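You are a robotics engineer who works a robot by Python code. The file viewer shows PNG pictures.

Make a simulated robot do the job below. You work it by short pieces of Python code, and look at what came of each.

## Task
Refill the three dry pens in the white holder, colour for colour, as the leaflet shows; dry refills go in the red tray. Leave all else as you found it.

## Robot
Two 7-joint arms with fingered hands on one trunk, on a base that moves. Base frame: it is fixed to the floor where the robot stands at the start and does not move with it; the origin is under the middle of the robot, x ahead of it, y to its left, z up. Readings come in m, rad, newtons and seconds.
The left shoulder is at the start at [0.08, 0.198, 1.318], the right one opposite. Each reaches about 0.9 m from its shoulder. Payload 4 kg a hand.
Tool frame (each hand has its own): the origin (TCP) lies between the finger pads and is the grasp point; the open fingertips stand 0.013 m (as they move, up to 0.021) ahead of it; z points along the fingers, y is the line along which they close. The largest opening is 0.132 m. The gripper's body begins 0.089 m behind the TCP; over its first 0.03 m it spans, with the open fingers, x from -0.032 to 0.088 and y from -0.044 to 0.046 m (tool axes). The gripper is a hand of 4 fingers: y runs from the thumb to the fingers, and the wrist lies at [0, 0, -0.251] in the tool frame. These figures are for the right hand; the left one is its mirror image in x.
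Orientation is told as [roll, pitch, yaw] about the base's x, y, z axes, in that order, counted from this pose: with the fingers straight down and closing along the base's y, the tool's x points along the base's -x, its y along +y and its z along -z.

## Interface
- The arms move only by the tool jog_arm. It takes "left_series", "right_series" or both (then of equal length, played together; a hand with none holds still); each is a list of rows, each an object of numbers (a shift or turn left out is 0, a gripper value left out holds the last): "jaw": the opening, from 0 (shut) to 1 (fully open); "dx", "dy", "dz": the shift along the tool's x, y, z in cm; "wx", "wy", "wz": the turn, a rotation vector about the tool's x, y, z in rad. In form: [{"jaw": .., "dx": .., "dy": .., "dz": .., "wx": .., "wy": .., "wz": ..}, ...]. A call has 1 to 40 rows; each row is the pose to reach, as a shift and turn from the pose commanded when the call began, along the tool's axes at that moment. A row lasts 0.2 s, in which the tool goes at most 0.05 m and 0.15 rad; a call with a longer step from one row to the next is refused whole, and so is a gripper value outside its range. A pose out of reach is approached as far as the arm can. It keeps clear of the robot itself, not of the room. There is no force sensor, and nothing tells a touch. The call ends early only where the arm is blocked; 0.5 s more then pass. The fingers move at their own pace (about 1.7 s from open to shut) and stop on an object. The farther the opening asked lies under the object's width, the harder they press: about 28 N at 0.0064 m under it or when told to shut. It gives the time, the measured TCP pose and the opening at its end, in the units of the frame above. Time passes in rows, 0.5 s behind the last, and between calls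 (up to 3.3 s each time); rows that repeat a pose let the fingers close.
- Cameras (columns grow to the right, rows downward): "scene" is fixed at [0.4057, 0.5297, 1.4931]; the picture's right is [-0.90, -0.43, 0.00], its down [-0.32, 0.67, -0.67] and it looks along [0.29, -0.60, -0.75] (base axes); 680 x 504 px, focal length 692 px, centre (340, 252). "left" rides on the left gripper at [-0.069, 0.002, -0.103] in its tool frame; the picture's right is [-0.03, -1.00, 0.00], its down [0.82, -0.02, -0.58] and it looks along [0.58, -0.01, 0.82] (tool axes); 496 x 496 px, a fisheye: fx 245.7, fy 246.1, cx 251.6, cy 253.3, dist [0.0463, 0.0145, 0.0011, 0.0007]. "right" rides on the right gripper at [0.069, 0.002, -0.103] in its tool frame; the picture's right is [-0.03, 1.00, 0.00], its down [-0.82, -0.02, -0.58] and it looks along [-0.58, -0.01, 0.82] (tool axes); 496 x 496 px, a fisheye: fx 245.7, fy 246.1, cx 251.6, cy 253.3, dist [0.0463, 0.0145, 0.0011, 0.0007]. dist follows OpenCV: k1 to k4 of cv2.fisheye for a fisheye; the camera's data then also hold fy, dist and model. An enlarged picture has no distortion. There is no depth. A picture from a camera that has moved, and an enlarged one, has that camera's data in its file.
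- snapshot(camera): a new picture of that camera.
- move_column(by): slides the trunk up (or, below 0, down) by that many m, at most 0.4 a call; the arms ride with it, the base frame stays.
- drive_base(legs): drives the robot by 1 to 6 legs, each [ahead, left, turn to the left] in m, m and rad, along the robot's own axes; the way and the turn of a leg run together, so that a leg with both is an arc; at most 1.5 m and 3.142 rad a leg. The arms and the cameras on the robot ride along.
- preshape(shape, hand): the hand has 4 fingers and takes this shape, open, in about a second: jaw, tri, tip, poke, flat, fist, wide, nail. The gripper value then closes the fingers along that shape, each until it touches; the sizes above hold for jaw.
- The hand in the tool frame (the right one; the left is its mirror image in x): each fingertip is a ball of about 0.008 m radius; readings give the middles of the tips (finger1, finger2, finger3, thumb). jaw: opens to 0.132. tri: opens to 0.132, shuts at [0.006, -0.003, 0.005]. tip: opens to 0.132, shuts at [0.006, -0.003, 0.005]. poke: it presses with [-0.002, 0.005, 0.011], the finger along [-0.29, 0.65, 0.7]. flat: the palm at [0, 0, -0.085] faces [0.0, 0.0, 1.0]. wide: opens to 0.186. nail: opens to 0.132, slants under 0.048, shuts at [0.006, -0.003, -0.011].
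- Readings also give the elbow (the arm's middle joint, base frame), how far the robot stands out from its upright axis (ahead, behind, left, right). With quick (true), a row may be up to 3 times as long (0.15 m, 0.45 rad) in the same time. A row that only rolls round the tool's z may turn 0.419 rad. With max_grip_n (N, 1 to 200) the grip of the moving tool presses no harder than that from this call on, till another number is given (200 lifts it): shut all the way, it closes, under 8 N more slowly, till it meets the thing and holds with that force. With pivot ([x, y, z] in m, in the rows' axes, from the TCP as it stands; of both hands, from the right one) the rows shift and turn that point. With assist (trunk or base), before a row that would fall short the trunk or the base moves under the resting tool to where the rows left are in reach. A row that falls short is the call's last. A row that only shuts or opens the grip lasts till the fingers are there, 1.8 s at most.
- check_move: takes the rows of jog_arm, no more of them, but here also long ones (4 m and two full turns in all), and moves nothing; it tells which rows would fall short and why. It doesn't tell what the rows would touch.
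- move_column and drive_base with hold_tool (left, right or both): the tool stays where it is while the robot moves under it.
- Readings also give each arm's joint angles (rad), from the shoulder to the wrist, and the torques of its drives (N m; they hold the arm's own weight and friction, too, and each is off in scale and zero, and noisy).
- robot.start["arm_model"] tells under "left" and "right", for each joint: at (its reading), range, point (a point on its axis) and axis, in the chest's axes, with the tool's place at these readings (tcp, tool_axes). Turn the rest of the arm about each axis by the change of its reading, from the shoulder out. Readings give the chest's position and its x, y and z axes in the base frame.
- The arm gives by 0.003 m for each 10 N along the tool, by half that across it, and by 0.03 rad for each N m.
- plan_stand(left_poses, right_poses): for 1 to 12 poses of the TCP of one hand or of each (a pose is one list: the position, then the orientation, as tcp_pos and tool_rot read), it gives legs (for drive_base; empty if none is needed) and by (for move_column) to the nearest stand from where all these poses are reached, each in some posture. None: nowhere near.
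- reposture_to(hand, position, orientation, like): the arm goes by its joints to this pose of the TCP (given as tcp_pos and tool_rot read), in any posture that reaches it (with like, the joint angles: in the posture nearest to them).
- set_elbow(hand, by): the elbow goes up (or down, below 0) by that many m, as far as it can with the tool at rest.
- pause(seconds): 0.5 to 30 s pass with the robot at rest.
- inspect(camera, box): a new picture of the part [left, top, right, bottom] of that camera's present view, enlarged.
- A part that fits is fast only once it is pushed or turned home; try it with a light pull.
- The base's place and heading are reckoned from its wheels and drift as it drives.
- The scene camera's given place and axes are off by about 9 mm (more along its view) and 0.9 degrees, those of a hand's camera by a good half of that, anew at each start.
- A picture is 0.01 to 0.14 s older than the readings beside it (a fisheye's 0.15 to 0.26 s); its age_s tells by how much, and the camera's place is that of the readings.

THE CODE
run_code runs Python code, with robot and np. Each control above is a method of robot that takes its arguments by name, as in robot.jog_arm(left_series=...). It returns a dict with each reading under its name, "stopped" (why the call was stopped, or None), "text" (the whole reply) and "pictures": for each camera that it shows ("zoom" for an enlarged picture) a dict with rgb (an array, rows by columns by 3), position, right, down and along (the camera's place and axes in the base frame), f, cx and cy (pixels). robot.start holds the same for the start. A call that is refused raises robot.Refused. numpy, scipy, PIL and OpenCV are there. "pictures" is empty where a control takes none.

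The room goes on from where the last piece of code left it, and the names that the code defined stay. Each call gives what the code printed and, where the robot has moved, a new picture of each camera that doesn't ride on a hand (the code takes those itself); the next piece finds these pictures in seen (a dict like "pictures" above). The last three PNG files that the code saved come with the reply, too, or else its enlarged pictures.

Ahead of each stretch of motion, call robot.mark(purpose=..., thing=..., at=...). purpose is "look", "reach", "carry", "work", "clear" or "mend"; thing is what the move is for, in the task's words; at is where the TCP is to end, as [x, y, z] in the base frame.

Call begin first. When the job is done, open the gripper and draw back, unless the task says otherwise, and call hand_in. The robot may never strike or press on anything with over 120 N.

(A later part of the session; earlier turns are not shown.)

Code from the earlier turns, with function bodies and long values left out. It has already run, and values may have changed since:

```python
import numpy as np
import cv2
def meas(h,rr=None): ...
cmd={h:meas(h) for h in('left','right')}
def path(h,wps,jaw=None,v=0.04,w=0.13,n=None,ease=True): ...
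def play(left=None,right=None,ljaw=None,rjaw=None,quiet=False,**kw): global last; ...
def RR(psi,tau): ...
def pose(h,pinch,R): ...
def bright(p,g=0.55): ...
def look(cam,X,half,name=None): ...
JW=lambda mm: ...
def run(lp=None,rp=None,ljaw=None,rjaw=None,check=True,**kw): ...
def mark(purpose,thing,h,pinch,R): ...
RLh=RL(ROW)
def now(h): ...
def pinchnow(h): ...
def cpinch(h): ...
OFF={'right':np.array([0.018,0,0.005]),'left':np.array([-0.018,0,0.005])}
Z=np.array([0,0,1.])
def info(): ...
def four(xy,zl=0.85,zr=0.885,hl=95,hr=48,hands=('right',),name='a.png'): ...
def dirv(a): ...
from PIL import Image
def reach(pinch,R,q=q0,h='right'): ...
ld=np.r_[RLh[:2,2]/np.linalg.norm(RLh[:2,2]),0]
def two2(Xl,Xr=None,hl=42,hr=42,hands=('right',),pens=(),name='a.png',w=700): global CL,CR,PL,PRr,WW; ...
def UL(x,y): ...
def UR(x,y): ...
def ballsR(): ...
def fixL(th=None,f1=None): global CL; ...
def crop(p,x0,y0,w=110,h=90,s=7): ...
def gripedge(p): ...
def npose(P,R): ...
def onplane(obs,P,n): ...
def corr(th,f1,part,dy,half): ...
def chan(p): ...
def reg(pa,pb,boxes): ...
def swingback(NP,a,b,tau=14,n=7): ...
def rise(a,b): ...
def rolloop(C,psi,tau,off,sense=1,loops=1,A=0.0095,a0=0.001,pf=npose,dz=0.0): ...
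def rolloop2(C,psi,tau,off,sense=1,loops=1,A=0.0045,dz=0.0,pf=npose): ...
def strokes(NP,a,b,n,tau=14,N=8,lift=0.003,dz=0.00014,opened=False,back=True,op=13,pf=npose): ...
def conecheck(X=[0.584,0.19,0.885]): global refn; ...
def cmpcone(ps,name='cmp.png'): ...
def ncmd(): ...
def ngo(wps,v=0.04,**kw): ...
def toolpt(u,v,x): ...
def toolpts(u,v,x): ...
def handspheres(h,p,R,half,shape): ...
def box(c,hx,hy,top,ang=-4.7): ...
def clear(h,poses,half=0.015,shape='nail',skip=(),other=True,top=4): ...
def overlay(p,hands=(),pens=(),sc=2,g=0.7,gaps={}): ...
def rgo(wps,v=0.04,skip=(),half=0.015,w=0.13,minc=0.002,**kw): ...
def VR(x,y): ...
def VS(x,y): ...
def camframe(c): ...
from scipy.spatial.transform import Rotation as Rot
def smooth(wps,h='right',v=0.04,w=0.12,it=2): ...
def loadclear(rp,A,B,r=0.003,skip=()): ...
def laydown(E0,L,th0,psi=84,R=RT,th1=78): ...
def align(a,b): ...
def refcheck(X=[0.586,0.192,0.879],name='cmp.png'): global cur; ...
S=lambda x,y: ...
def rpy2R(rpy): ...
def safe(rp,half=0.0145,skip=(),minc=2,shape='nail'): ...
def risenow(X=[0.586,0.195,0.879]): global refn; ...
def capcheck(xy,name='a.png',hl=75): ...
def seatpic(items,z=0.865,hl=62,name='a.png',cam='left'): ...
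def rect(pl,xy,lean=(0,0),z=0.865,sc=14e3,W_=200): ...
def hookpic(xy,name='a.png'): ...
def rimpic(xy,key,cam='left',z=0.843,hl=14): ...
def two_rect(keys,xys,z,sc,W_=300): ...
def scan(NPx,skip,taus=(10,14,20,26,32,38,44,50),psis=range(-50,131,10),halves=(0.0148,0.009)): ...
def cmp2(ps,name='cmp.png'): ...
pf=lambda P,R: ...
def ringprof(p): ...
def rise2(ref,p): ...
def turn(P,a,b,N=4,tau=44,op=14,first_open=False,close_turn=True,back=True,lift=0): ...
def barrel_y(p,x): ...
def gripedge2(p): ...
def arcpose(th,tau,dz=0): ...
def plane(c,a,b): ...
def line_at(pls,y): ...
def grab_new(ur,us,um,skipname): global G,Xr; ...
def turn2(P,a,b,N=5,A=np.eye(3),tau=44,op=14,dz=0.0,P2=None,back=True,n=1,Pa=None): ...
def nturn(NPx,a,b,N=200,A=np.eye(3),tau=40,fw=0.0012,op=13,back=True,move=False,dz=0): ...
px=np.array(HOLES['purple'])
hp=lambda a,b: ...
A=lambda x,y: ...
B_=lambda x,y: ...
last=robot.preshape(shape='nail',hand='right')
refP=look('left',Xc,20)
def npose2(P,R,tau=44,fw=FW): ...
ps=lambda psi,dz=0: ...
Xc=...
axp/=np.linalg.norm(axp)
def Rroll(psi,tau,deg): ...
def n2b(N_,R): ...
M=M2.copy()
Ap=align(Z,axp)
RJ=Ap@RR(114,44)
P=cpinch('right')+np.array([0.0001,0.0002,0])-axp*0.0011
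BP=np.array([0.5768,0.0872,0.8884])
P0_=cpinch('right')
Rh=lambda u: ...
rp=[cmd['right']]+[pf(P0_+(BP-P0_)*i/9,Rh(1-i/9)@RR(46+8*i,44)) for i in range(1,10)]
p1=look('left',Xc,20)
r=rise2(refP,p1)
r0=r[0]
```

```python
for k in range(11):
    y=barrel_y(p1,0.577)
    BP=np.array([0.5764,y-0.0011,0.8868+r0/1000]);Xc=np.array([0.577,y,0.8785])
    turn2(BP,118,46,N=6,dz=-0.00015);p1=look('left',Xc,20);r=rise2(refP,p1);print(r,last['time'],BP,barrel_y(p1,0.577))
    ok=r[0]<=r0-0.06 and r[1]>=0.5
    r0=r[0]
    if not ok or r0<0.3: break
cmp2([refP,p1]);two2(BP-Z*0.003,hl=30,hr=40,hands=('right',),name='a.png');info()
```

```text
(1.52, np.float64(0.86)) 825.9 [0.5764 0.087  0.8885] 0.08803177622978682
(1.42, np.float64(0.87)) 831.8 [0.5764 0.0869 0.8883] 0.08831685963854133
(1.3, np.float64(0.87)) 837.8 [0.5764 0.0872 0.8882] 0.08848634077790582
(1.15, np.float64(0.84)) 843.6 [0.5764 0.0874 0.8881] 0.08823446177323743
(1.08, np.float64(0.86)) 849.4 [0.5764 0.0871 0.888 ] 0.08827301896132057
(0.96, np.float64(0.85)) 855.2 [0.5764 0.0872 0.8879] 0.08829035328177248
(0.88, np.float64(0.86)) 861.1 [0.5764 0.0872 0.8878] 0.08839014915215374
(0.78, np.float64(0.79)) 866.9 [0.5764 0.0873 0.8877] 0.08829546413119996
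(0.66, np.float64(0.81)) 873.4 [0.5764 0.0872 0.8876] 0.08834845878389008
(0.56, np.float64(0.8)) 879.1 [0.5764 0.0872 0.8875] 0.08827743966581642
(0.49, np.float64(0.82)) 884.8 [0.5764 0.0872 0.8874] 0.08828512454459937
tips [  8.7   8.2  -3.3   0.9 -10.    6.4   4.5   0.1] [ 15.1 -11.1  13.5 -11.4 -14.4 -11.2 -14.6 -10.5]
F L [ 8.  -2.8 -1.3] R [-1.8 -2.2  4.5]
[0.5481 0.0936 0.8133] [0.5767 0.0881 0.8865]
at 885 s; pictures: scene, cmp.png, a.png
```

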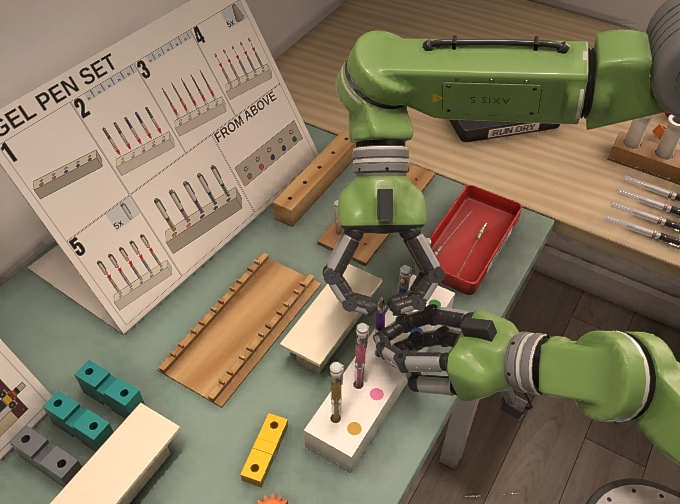

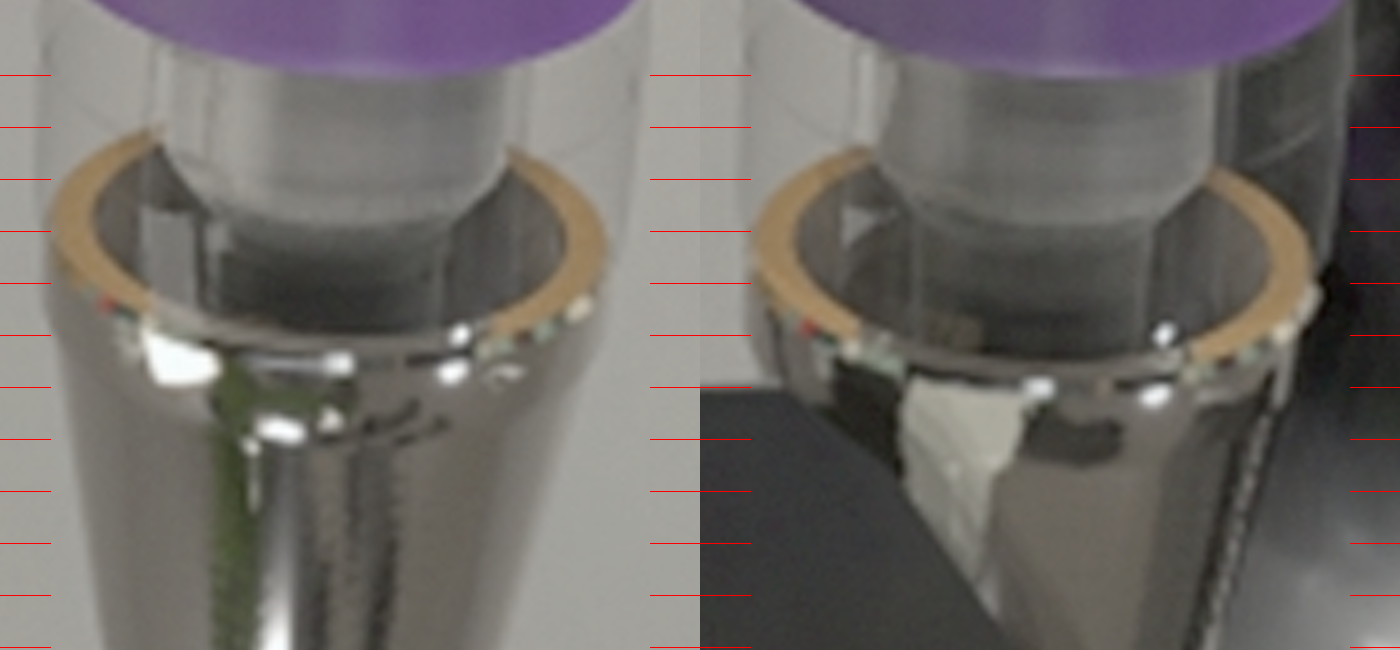

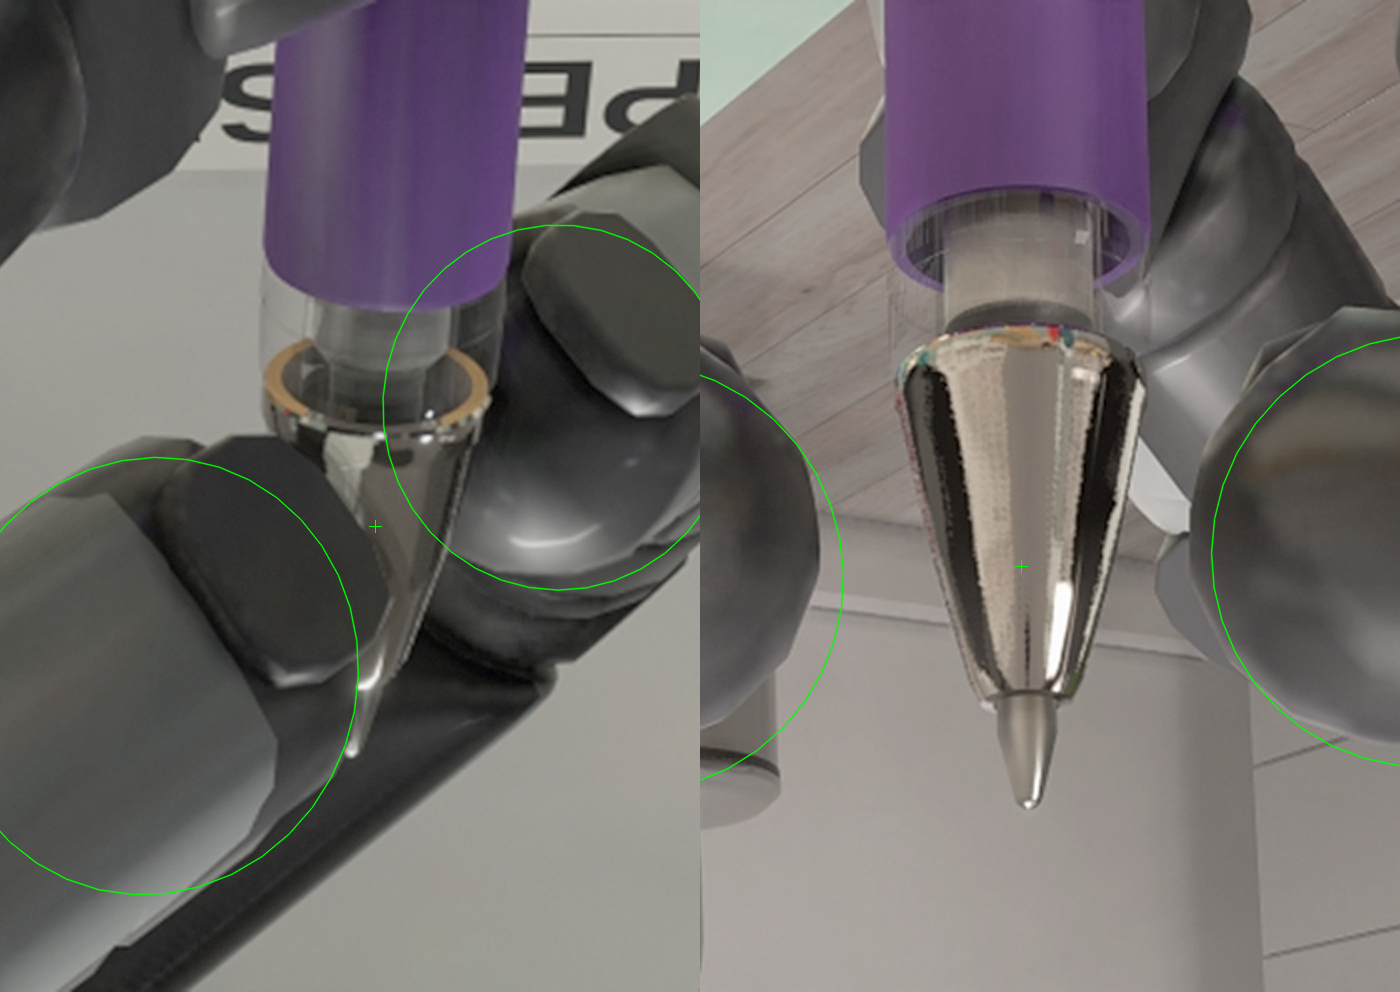

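```python
NPt=np.array([0.5763,0.0877,0.8829]);FW=0.0012
ps=lambda psi,dz=0:npose2(NPt+axp*dz,Ap@RR(psi,40),tau=40,fw=FW)
print(clear('right',[ps(s) for s in range(48,119,6)],0.0148,skip=('purple',)),'|',clear('right',[ps(s) for s in range(48,119,6)],0.009,skip=('purple',)))
run(None,[ps(116),ps(116),ps(116)],rjaw=[JW(13),JW(13),0],max_grip_n=200)
two2(M+Z*0.003,hl=24,hr=36,hands=());info()
txt0=look('left',[*px,0.828],30)
```

```text
pink 10(idleF0,row 0); blue 10(workF1,row 11); pink clip 10(idleF0,row 0); blue clip 16(workF1,row 11) | blue 7(workF1,row 11); pink 10(idleF0,row 0); pink clip 11(idleF0,row 0); blue clip 13(workF1,row 11)
left t 886.5 pinch [0.5476 0.0932 0.8123] err [-4.   2.7 -1.2] [-0.002 -0.002  0.004] gap 0.0 tips y [0.0087, -0.0033, -0.01, 0.0045]
right t 886.5 pinch [0.5779 0.0822 0.8902] err [-0.6 -1.4  1. ] [-0.003 -0.001  0.003] gap 0.0 tips y [0.0087, 0.0057, -0.0053, -0.0093]
tips [  8.7   8.2  -3.3   0.9 -10.    6.4   4.5   0.1] [  8.7  -9.9   5.7 -12.7  -5.3 -11.3  -9.3 -10.9]
F L [ 3.4 -2.8  1.9] R [-1.3 -0.9  4.3]
[0.5481 0.0936 0.8134] [0.5788 0.0833 0.8891]
at 887 s; pictures: scene, a.png
```

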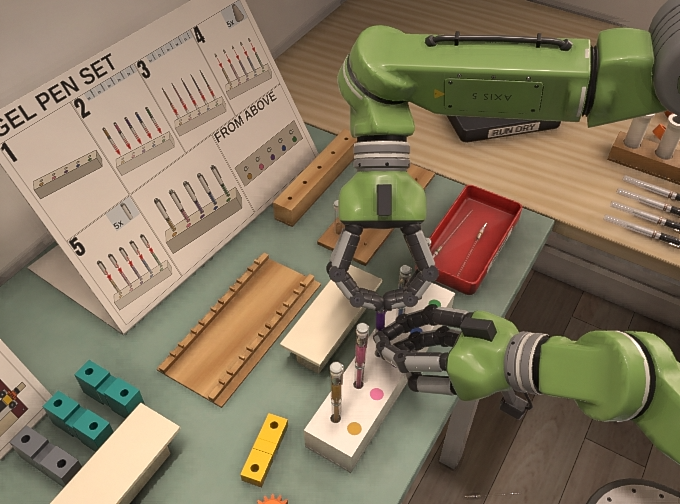

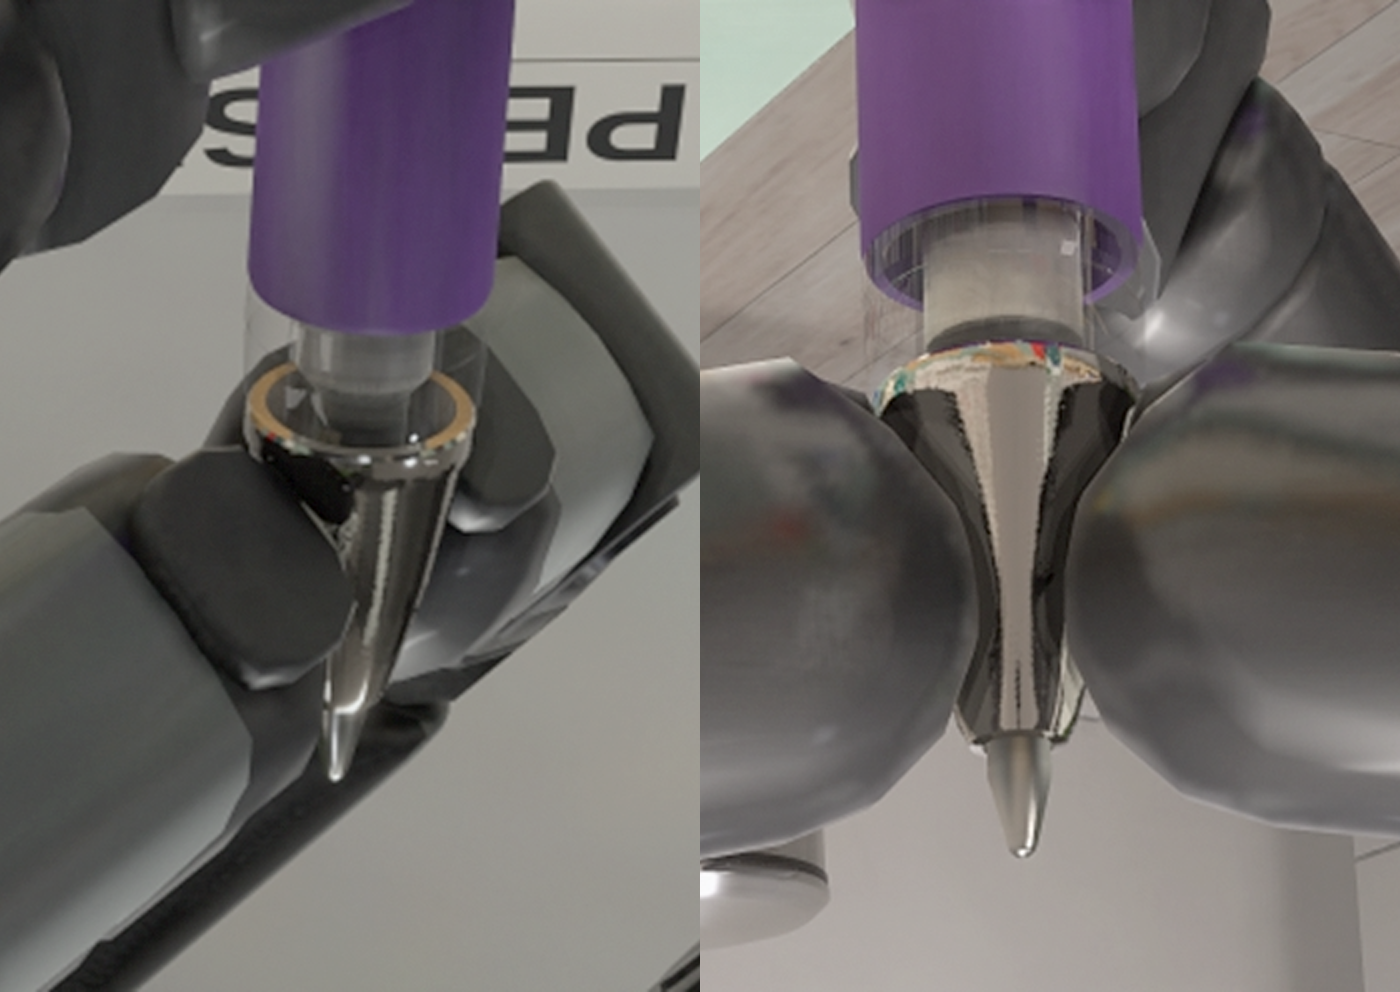

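```python
tx=[txt0]
def nstroke(a=116,b=48,back=True):
    k=int(np.ceil(abs(b-a)/8.5))
    play(None,[ps(a)]+[ps(a+(b-a)*i/k,-0.00012*i/k) for i in range(1,k+1)],None,0,quiet=True,max_grip_n=200)
    p_,R_=meas('right');e=(p_-cmd['right'][0])*1000;tp=last['right_fingertips'];w=(tp[0][1]-tp[3][1])*1000
    print('end: err',e.round(1),'width',round(w,1))
    if np.linalg.norm(e)>4.5: return False
    if back: play(None,[cmd['right']]+[ps(b+(a-b)*i/k) for i in range(1,k+1)],None,JW(13.5),quiet=True)
    return True
for k in range(3):
    if not nstroke(): break
    p1=look('left',Xc,20);r=rise2(refP,p1);y=barrel_y(p1,0.577);print(r,y,last['time']);tx.append(look('left',[*px,0.828],30))
    NPt=np.array([0.5763,y-0.0006,0.8824+r[0]/1000])
    if r[0]>r0-0.05 or r[0]<0.03: break
    r0=r[0]
cmp2([refP,p1]);info()
Image.fromarray(np.hstack([bright(t,0.6)[:,120:380] for t in tx])).save('a.png')
```

```text
end: err [-1.  -1.2  0.3] width 16.9
(0.34, np.float64(0.77)) 0.0883660810095101 891.9
end: err [-1.3 -0.4  1.6] width 16.6
(0.15, np.float64(0.83)) 0.08865299518268367 897.7
end: err [-1.1 -0.5  1.8] width 16.9
(0.02, np.float64(0.87)) 0.08848358418510446 903.5
tips [  8.7   8.2  -3.3   0.9 -10.9   7.7   3.5   0.1] [ 14.1 -10.8  15.2 -11.  -15.3 -11.2 -15.3 -11.6]
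F L [ 8.  -1.5 -0.4] R [-1.7 -1.7  4.7]
[0.5479 0.0931 0.8133] [0.5785 0.0849 0.8869]
at 904 s; pictures: scene, cmp.png, a.png
```

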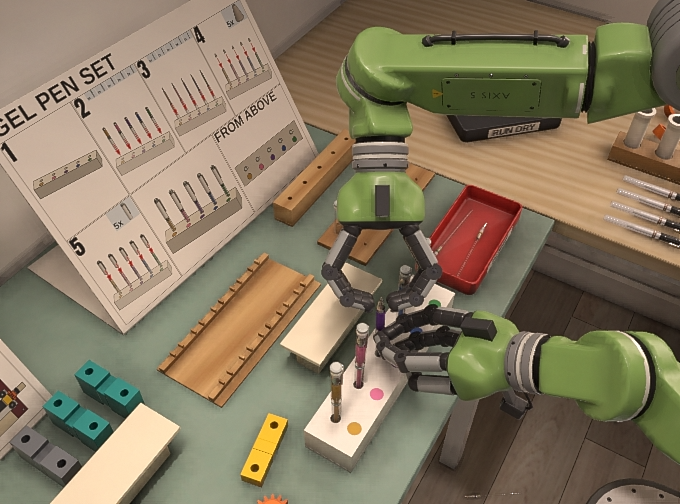

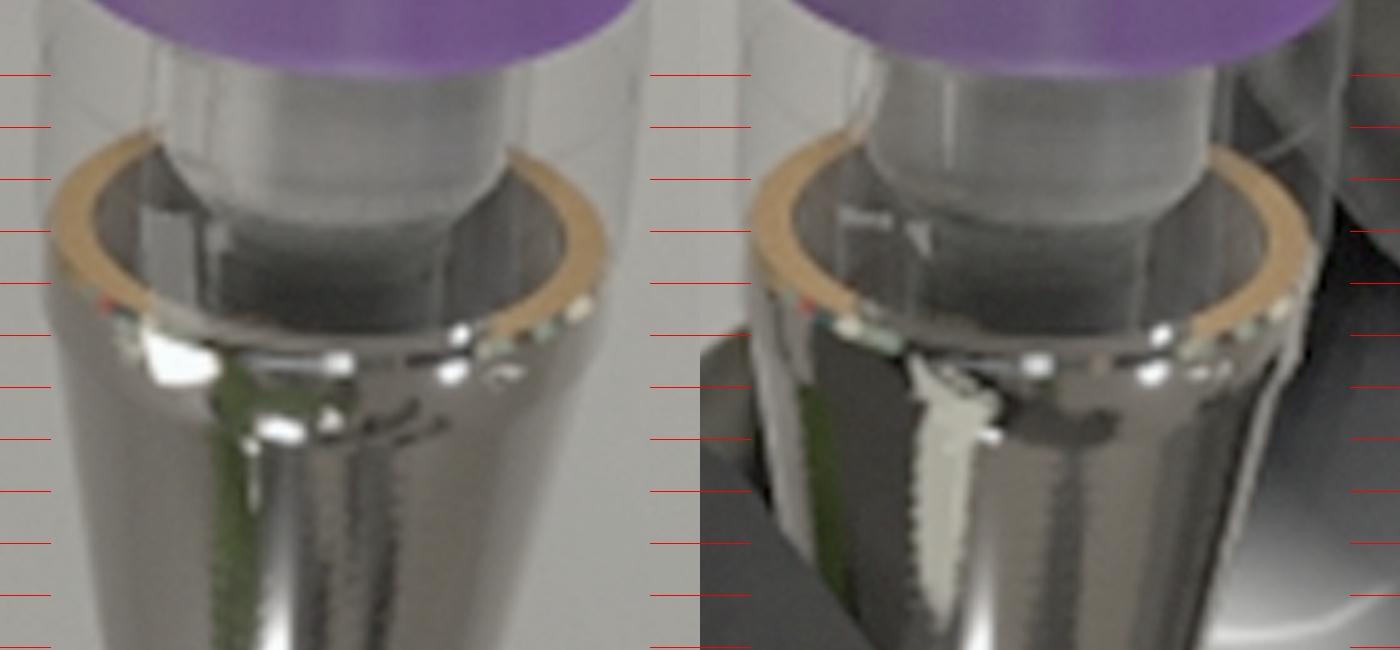

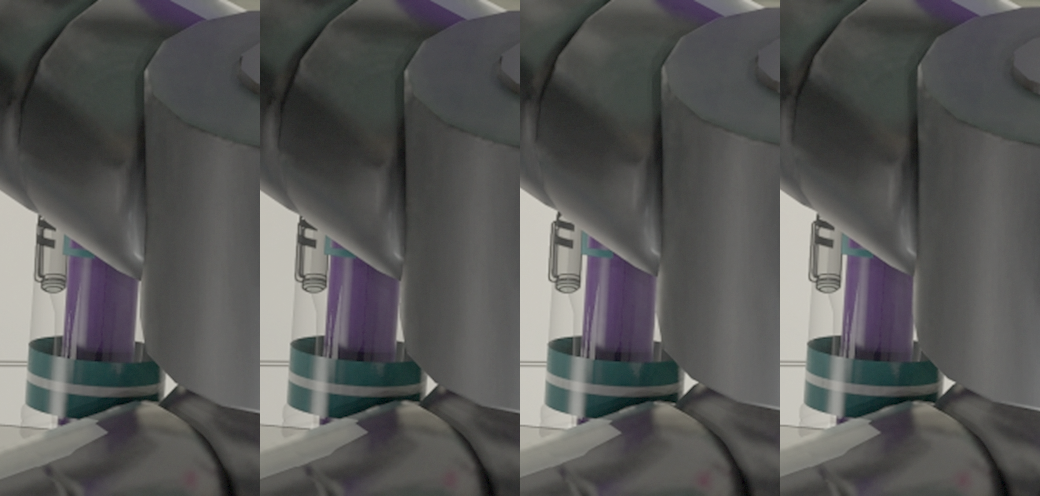

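```python
ok=nstroke(116,72,back=False);info()
two2(M+Z*0.003,hl=24,hr=36,hands=(),name='b.png')
if ok:
    run(None,[cmd['right']],rjaw=JW(14),check=False)
p1=look('left',Xc,20);print(rise2(refP,p1),barrel_y(p1,0.577));tx.append(look('left',[*px,0.828],30))
cmp2([refP,p1])
Image.fromarray(np.hstack([bright(t,0.6)[:,120:380] for t in tx[-3:]])).save('a.png')
```

```text
end: err [-1.3 -2.   1.9] width 17.2
tips [ 10.    7.7  -3.3   0.9 -10.9   7.7   3.6   0.6] [  9.1 -11.5   5.2 -12.7  -5.9 -10.9  -8.1 -10.2]
F L [ 1.5 -4.9  2.8] R [ 1.7  4.4 -1.7]
[0.5471 0.0943 0.8126] [0.5738 0.0813 0.8892]
left t 908.3 pinch [0.5485 0.0922 0.8129] err [-3.1  1.7 -0.6] [-0.002 -0.001  0.002] gap 0.0 tips y [0.0096, -0.0033, -0.0109, 0.0043]
right t 908.3 pinch [0.5751 0.084  0.8887] err [-0.1  0.4  0. ] [ 0.001  0.    -0.005] gap 0.0131 tips y [0.0138, 0.0137, -0.0151, -0.0158]
(0.05, np.float64(0.97)) 0.0884889797483117
at 908 s; pictures: scene, b.png, cmp.png, a.png
```

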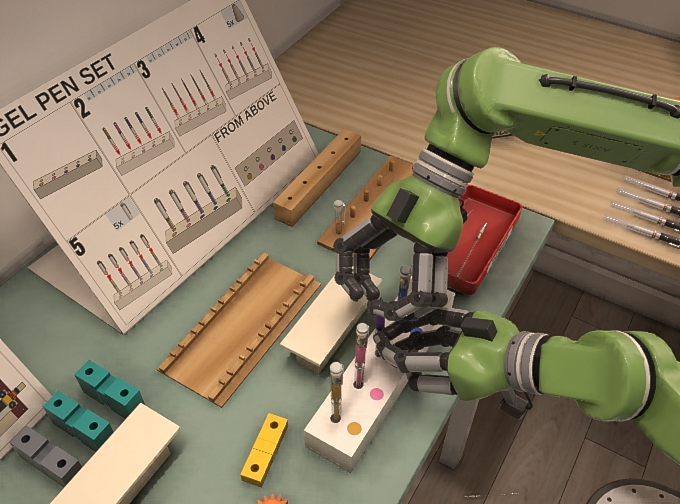

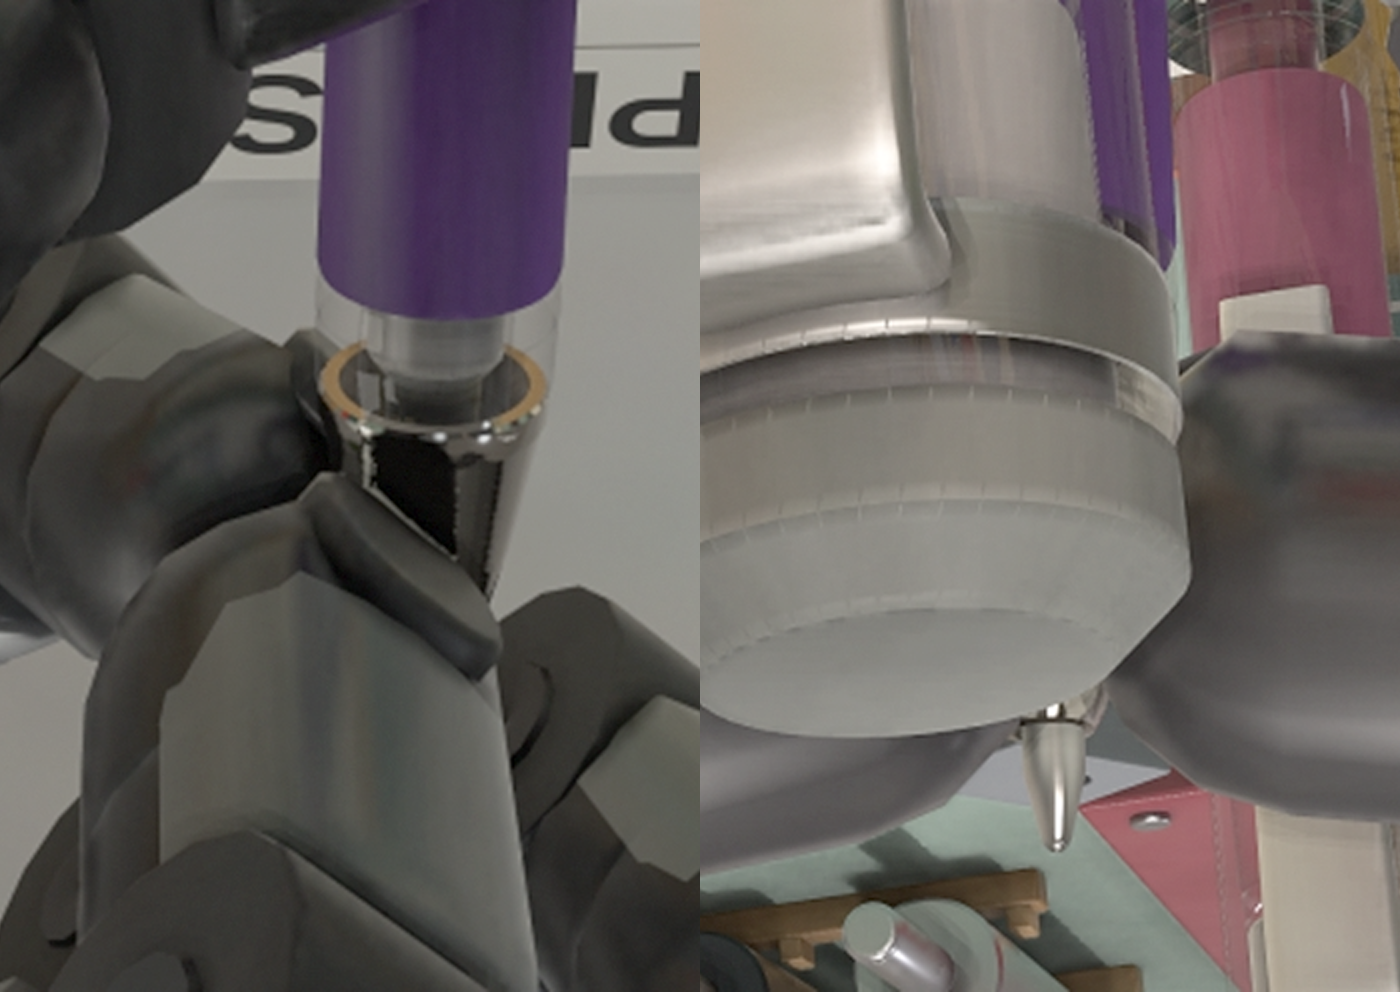

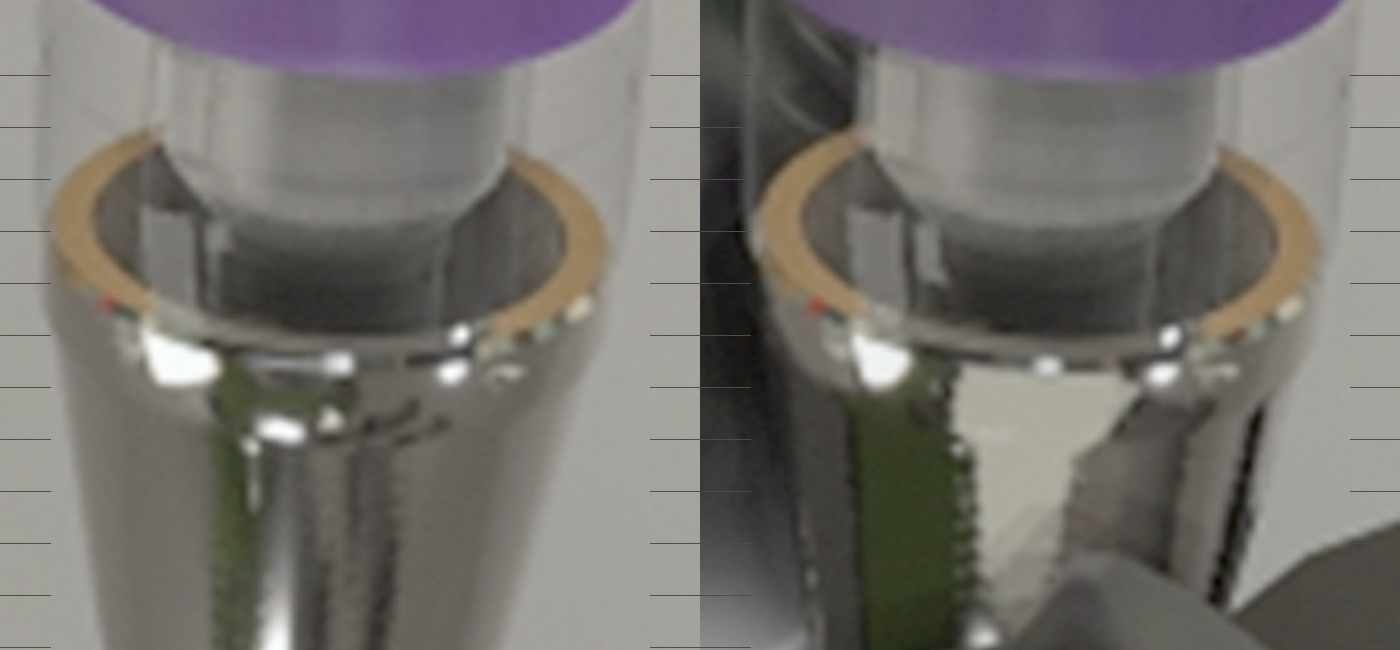

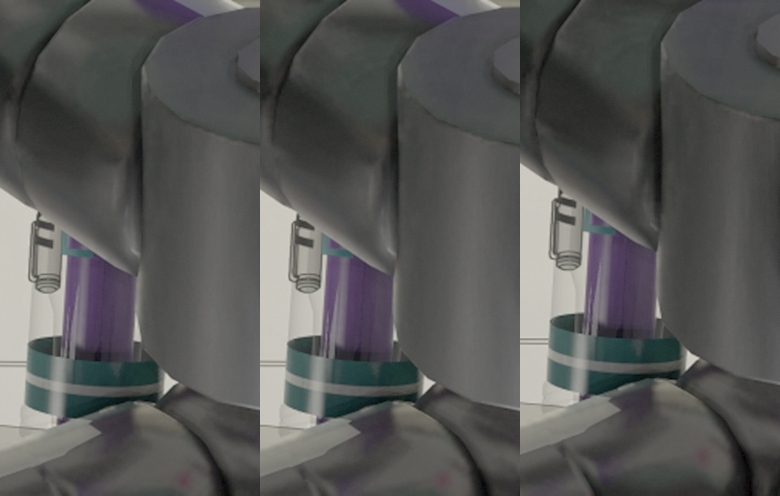

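```python
Pc=cpinch('right');R0=cmd['right'][1]
rp=smooth([(Pc+axp*0.04,R0),(np.array([0.61,0.02,0.955]),RR(55,45)),(np.array([0.675,-0.105,0.93]),RR(35,45))],v=0.04)
safe(rp,half=0.0148,skip=('purple',),minc=3)
Lw=np.r_[px,0.8135]-ld*0.072
lp=path('left',[pose('left',Lw,RLh)],v=0.012)
mark('clear','purple pen','right',np.array([0.675,-0.105,0.93]),RR(35,45))
lp=[cmd['left']]*2+lp
run(lp,rp,rjaw=JW(14))
robot.mark(purpose='reach',thing='purple pen cap',at=[0.7163,-0.0897,0.815])
r=robot.preshape(shape='tri',hand='right');last=r;OFF['right']=np.array([0.018,0,0.005])
pr=look('right',[0.7163,-0.0897,0.80],45);p=look('scene',[0.7163,-0.0897,0.80],26)
a=overlay(pr,(),[((0.7163,-0.0897),0.77,0.835)]);b=overlay(p,(),[((0.7163,-0.0897),0.77,0.835)])
Image.fromarray(np.hstack([a[:,146:846],b[:992,330:1030]])).save('a.png')
```

```text
8 rows; other hand 26(workF1,row 0); pink 27(idleFnail,row 0); pink clip 27(idleFnail,row 0); blue 27(workT0,row 0)
left t 911.1 pinch [0.5004 0.0984 0.8128] err [ 0.1 -0.5 -0.7] [-0.001  0.    -0.002] gap 0.0 tips y [0.0096, -0.0022, -0.0097, 0.004]
right t 911.1 pinch [ 0.6733 -0.1043  0.9296] err [-1.7  0.7 -0.5] [-0.002  0.008  0.002] gap 0.0132 tips y [0.0138, 0.0137, -0.0151, -0.0158]
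at 912 s; pictures: scene, a.png
```

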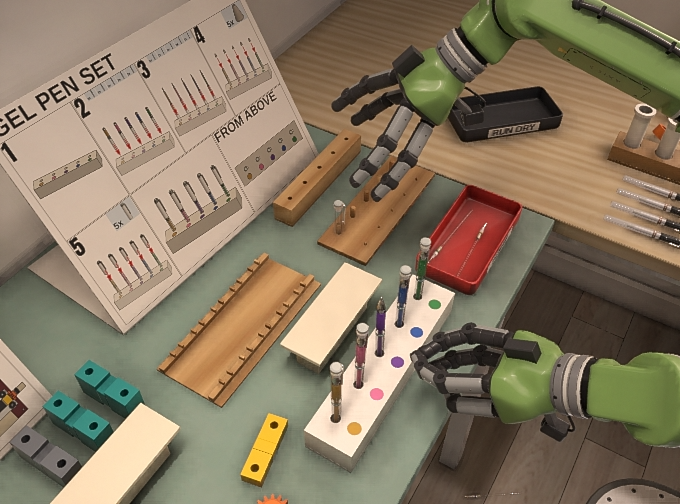

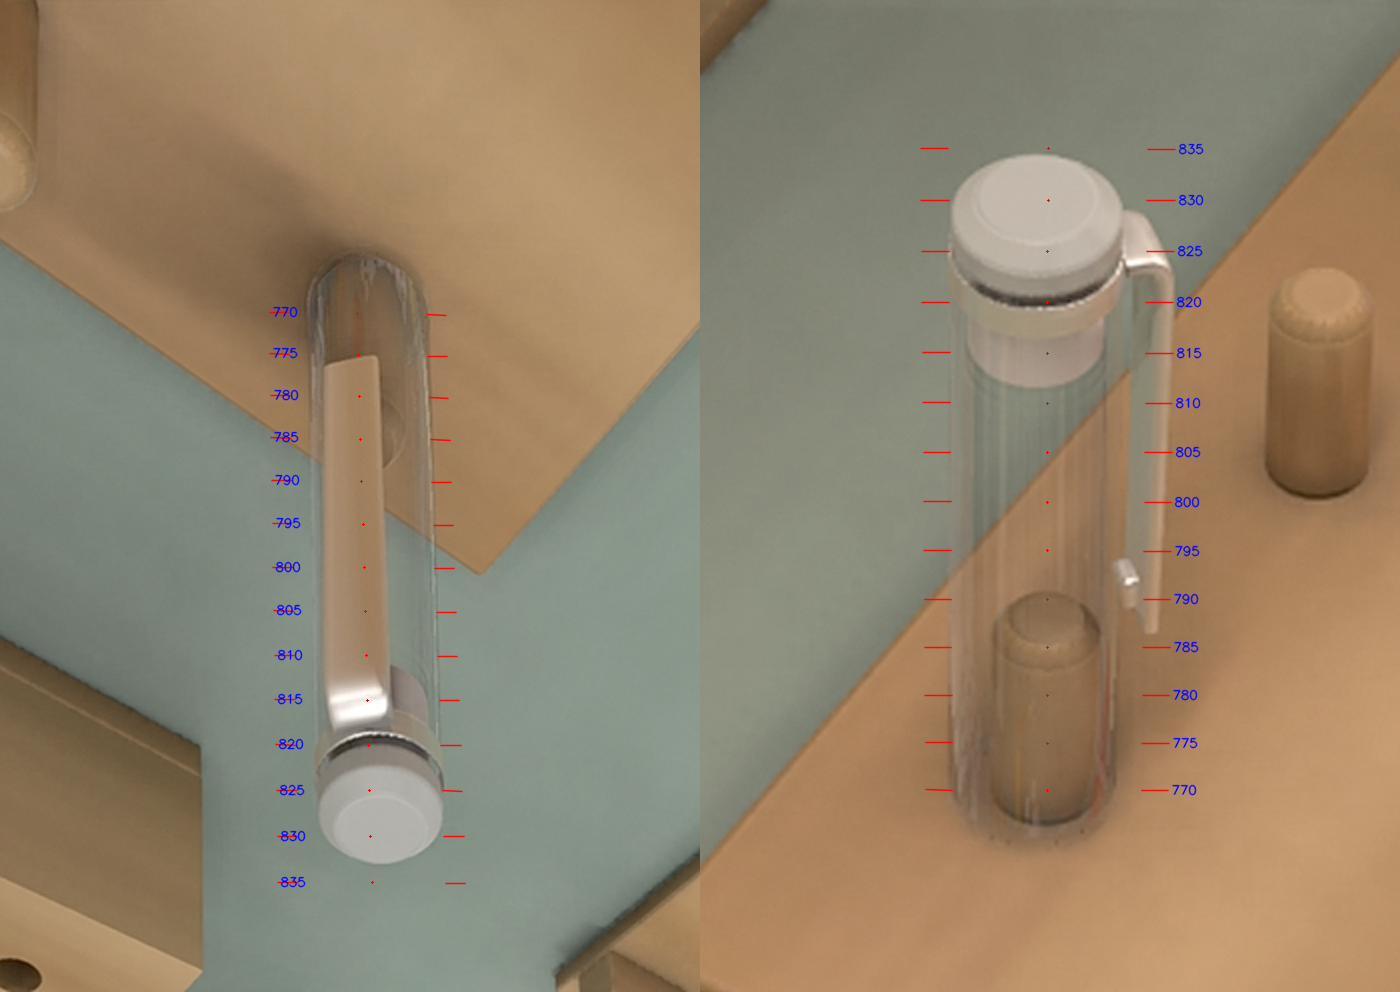

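```python
pr=look('right',[0.7163,-0.0897,0.80],45);p=look('scene',[0.7163,-0.0897,0.80],26)
a=overlay(pr,(),[((0.7163,-0.0897),0.77,0.835)]);b=overlay(p,(),[((0.7163,-0.0897),0.77,0.835)])
Image.fromarray(np.hstack([a[:,146:846],b[:992,330:1030]])).save('a.png')
s=robot.snapshot(camera='scene')['pictures']['scene'];Image.fromarray(cv2.resize(bright(s,0.8),None,fx=2,fy=2,interpolation=cv2.INTER_CUBIC)).save('b.png')
print(cmd['right'],meas('right'),cpinch('right'))
```

```text
(array([ 0.6918, -0.0932,  0.9349]), array([[-0.5792, -0.5736,  0.5792],
       [-0.4056,  0.8192,  0.4056],
       [-0.7071, -0.    , -0.7071]])) (array([ 0.69  , -0.0926,  0.9346]), array([[-0.5839, -0.5752,  0.573 ],
       [-0.4081,  0.818 ,  0.4053],
       [-0.7019,  0.0028, -0.7123]])) [ 0.6843 -0.0985  0.9187]
at 912 s; pictures: a.png, b.png
```

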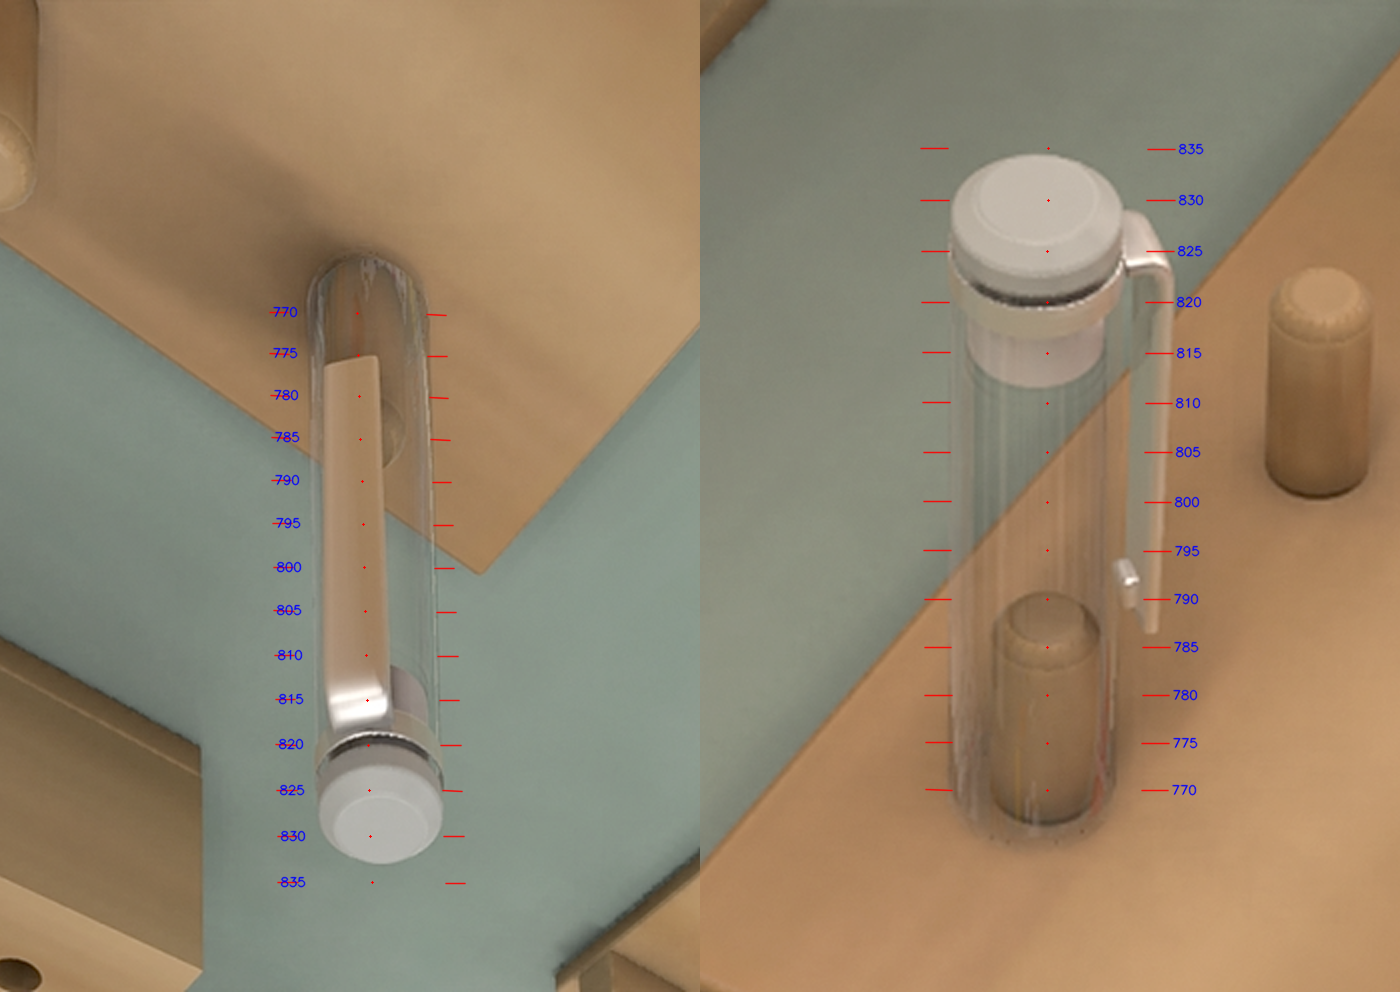

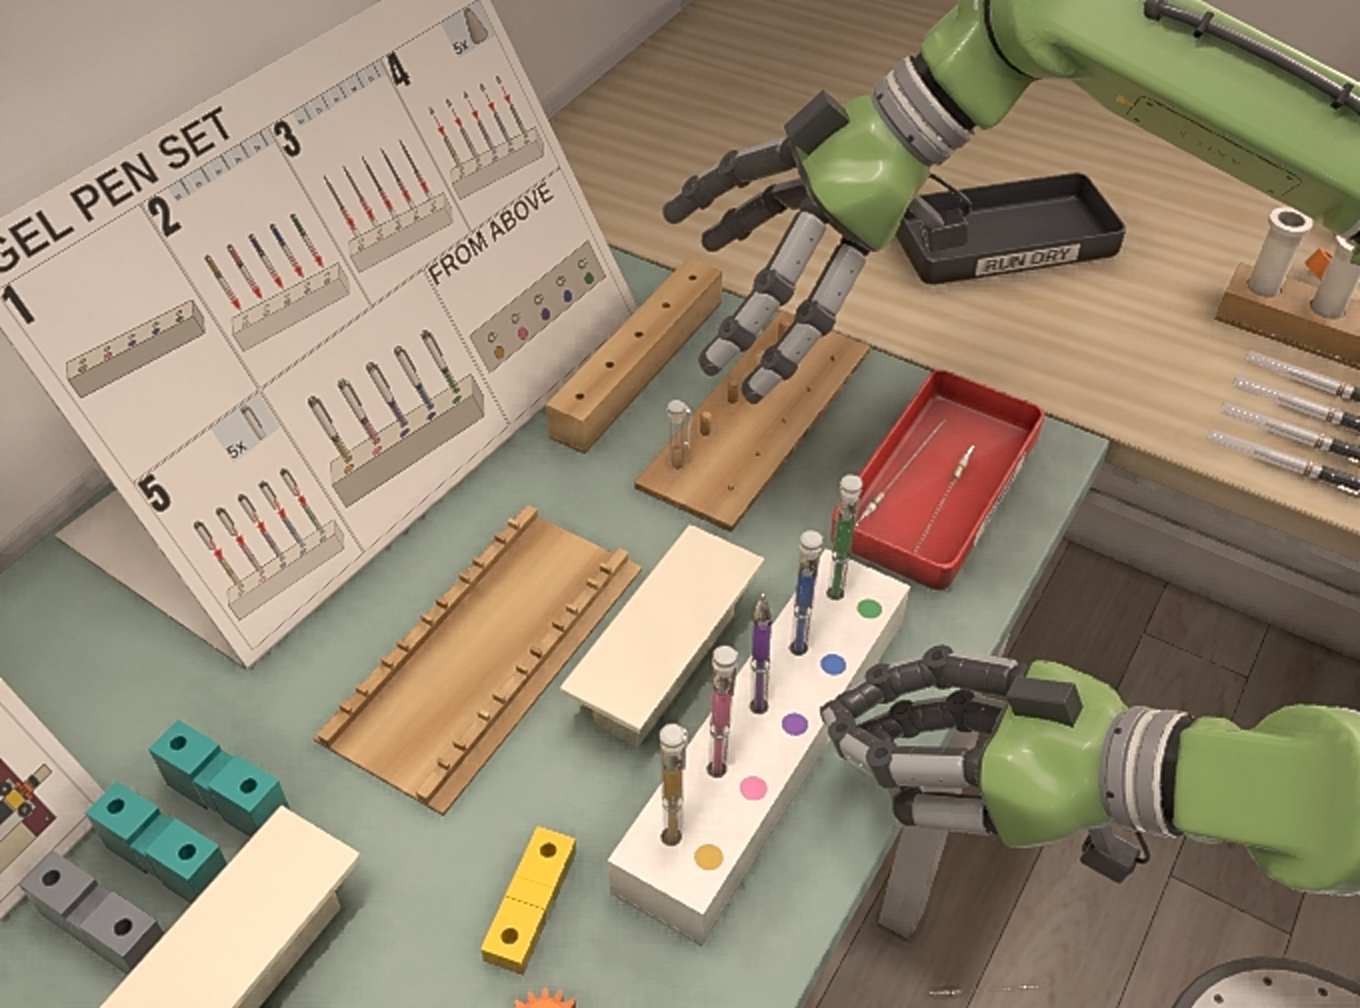

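```python
R35=RR(35,45)
CG=np.array([0.7163,-0.0897,0.816])+R35[:,1]*0.0007+dirv(35)*0.002
rp=smooth([(CG+np.array([-0.010,-0.006,0.065]),R35),(CG+Z*0.03,R35),(CG,R35)],v=0.016)
n=len(rp);print(n)
jw=list(np.linspace(0.75,JW(24),6))+[JW(24)]*(n-6)
print(clear('right',rp[:4],0.06,shape='tri',skip=()))
safe(rp[4:],half=0.02,skip=('parked cap',),minc=2,shape='tri')
mark('reach','purple pen cap','right',CG,R35)
run(None,rp,rjaw=jw,max_grip_n=2)
pr=look('right',CG,70);p=look('scene',CG,26)
a=overlay(pr,('right',),[((0.7163,-0.0897),0.77,0.835)]);b=overlay(p,('right',),[((0.7163,-0.0897),0.77,0.835)])
Image.fromarray(np.hstack([a[:,146:846],b[:992,330:1030]])).save('a.png');print(pinchnow('right'),CG)
```

```text
8
parked cap 56(workT0,row 3); cream 62(workF0,row 3); green 64(workF1,row 0); green clip 66(workF1,row 0)
4 rows; P0 23(workTnail,row 3); P1 28(workT0,row 3); board 36(workFnail,row 3); S0 45(workF0,row 3)
left t 914.3 pinch [0.5003 0.0984 0.8129] err [ 0.  -0.5 -0.6] [-0.001  0.    -0.002] gap 0.0 tips y [0.0096, -0.0022, -0.0097, 0.004]
right t 914.3 pinch [ 0.7162 -0.0876  0.815 ] err [-1.4  0.4 -1. ] [-0.002  0.    -0.002] gap 0.0276 tips y [0.0188, 0.0194, -0.0188, -0.0251]
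[ 0.717  -0.0878  0.8152] [ 0.7175 -0.088   0.816 ]
at 914 s; pictures: scene, a.png
```

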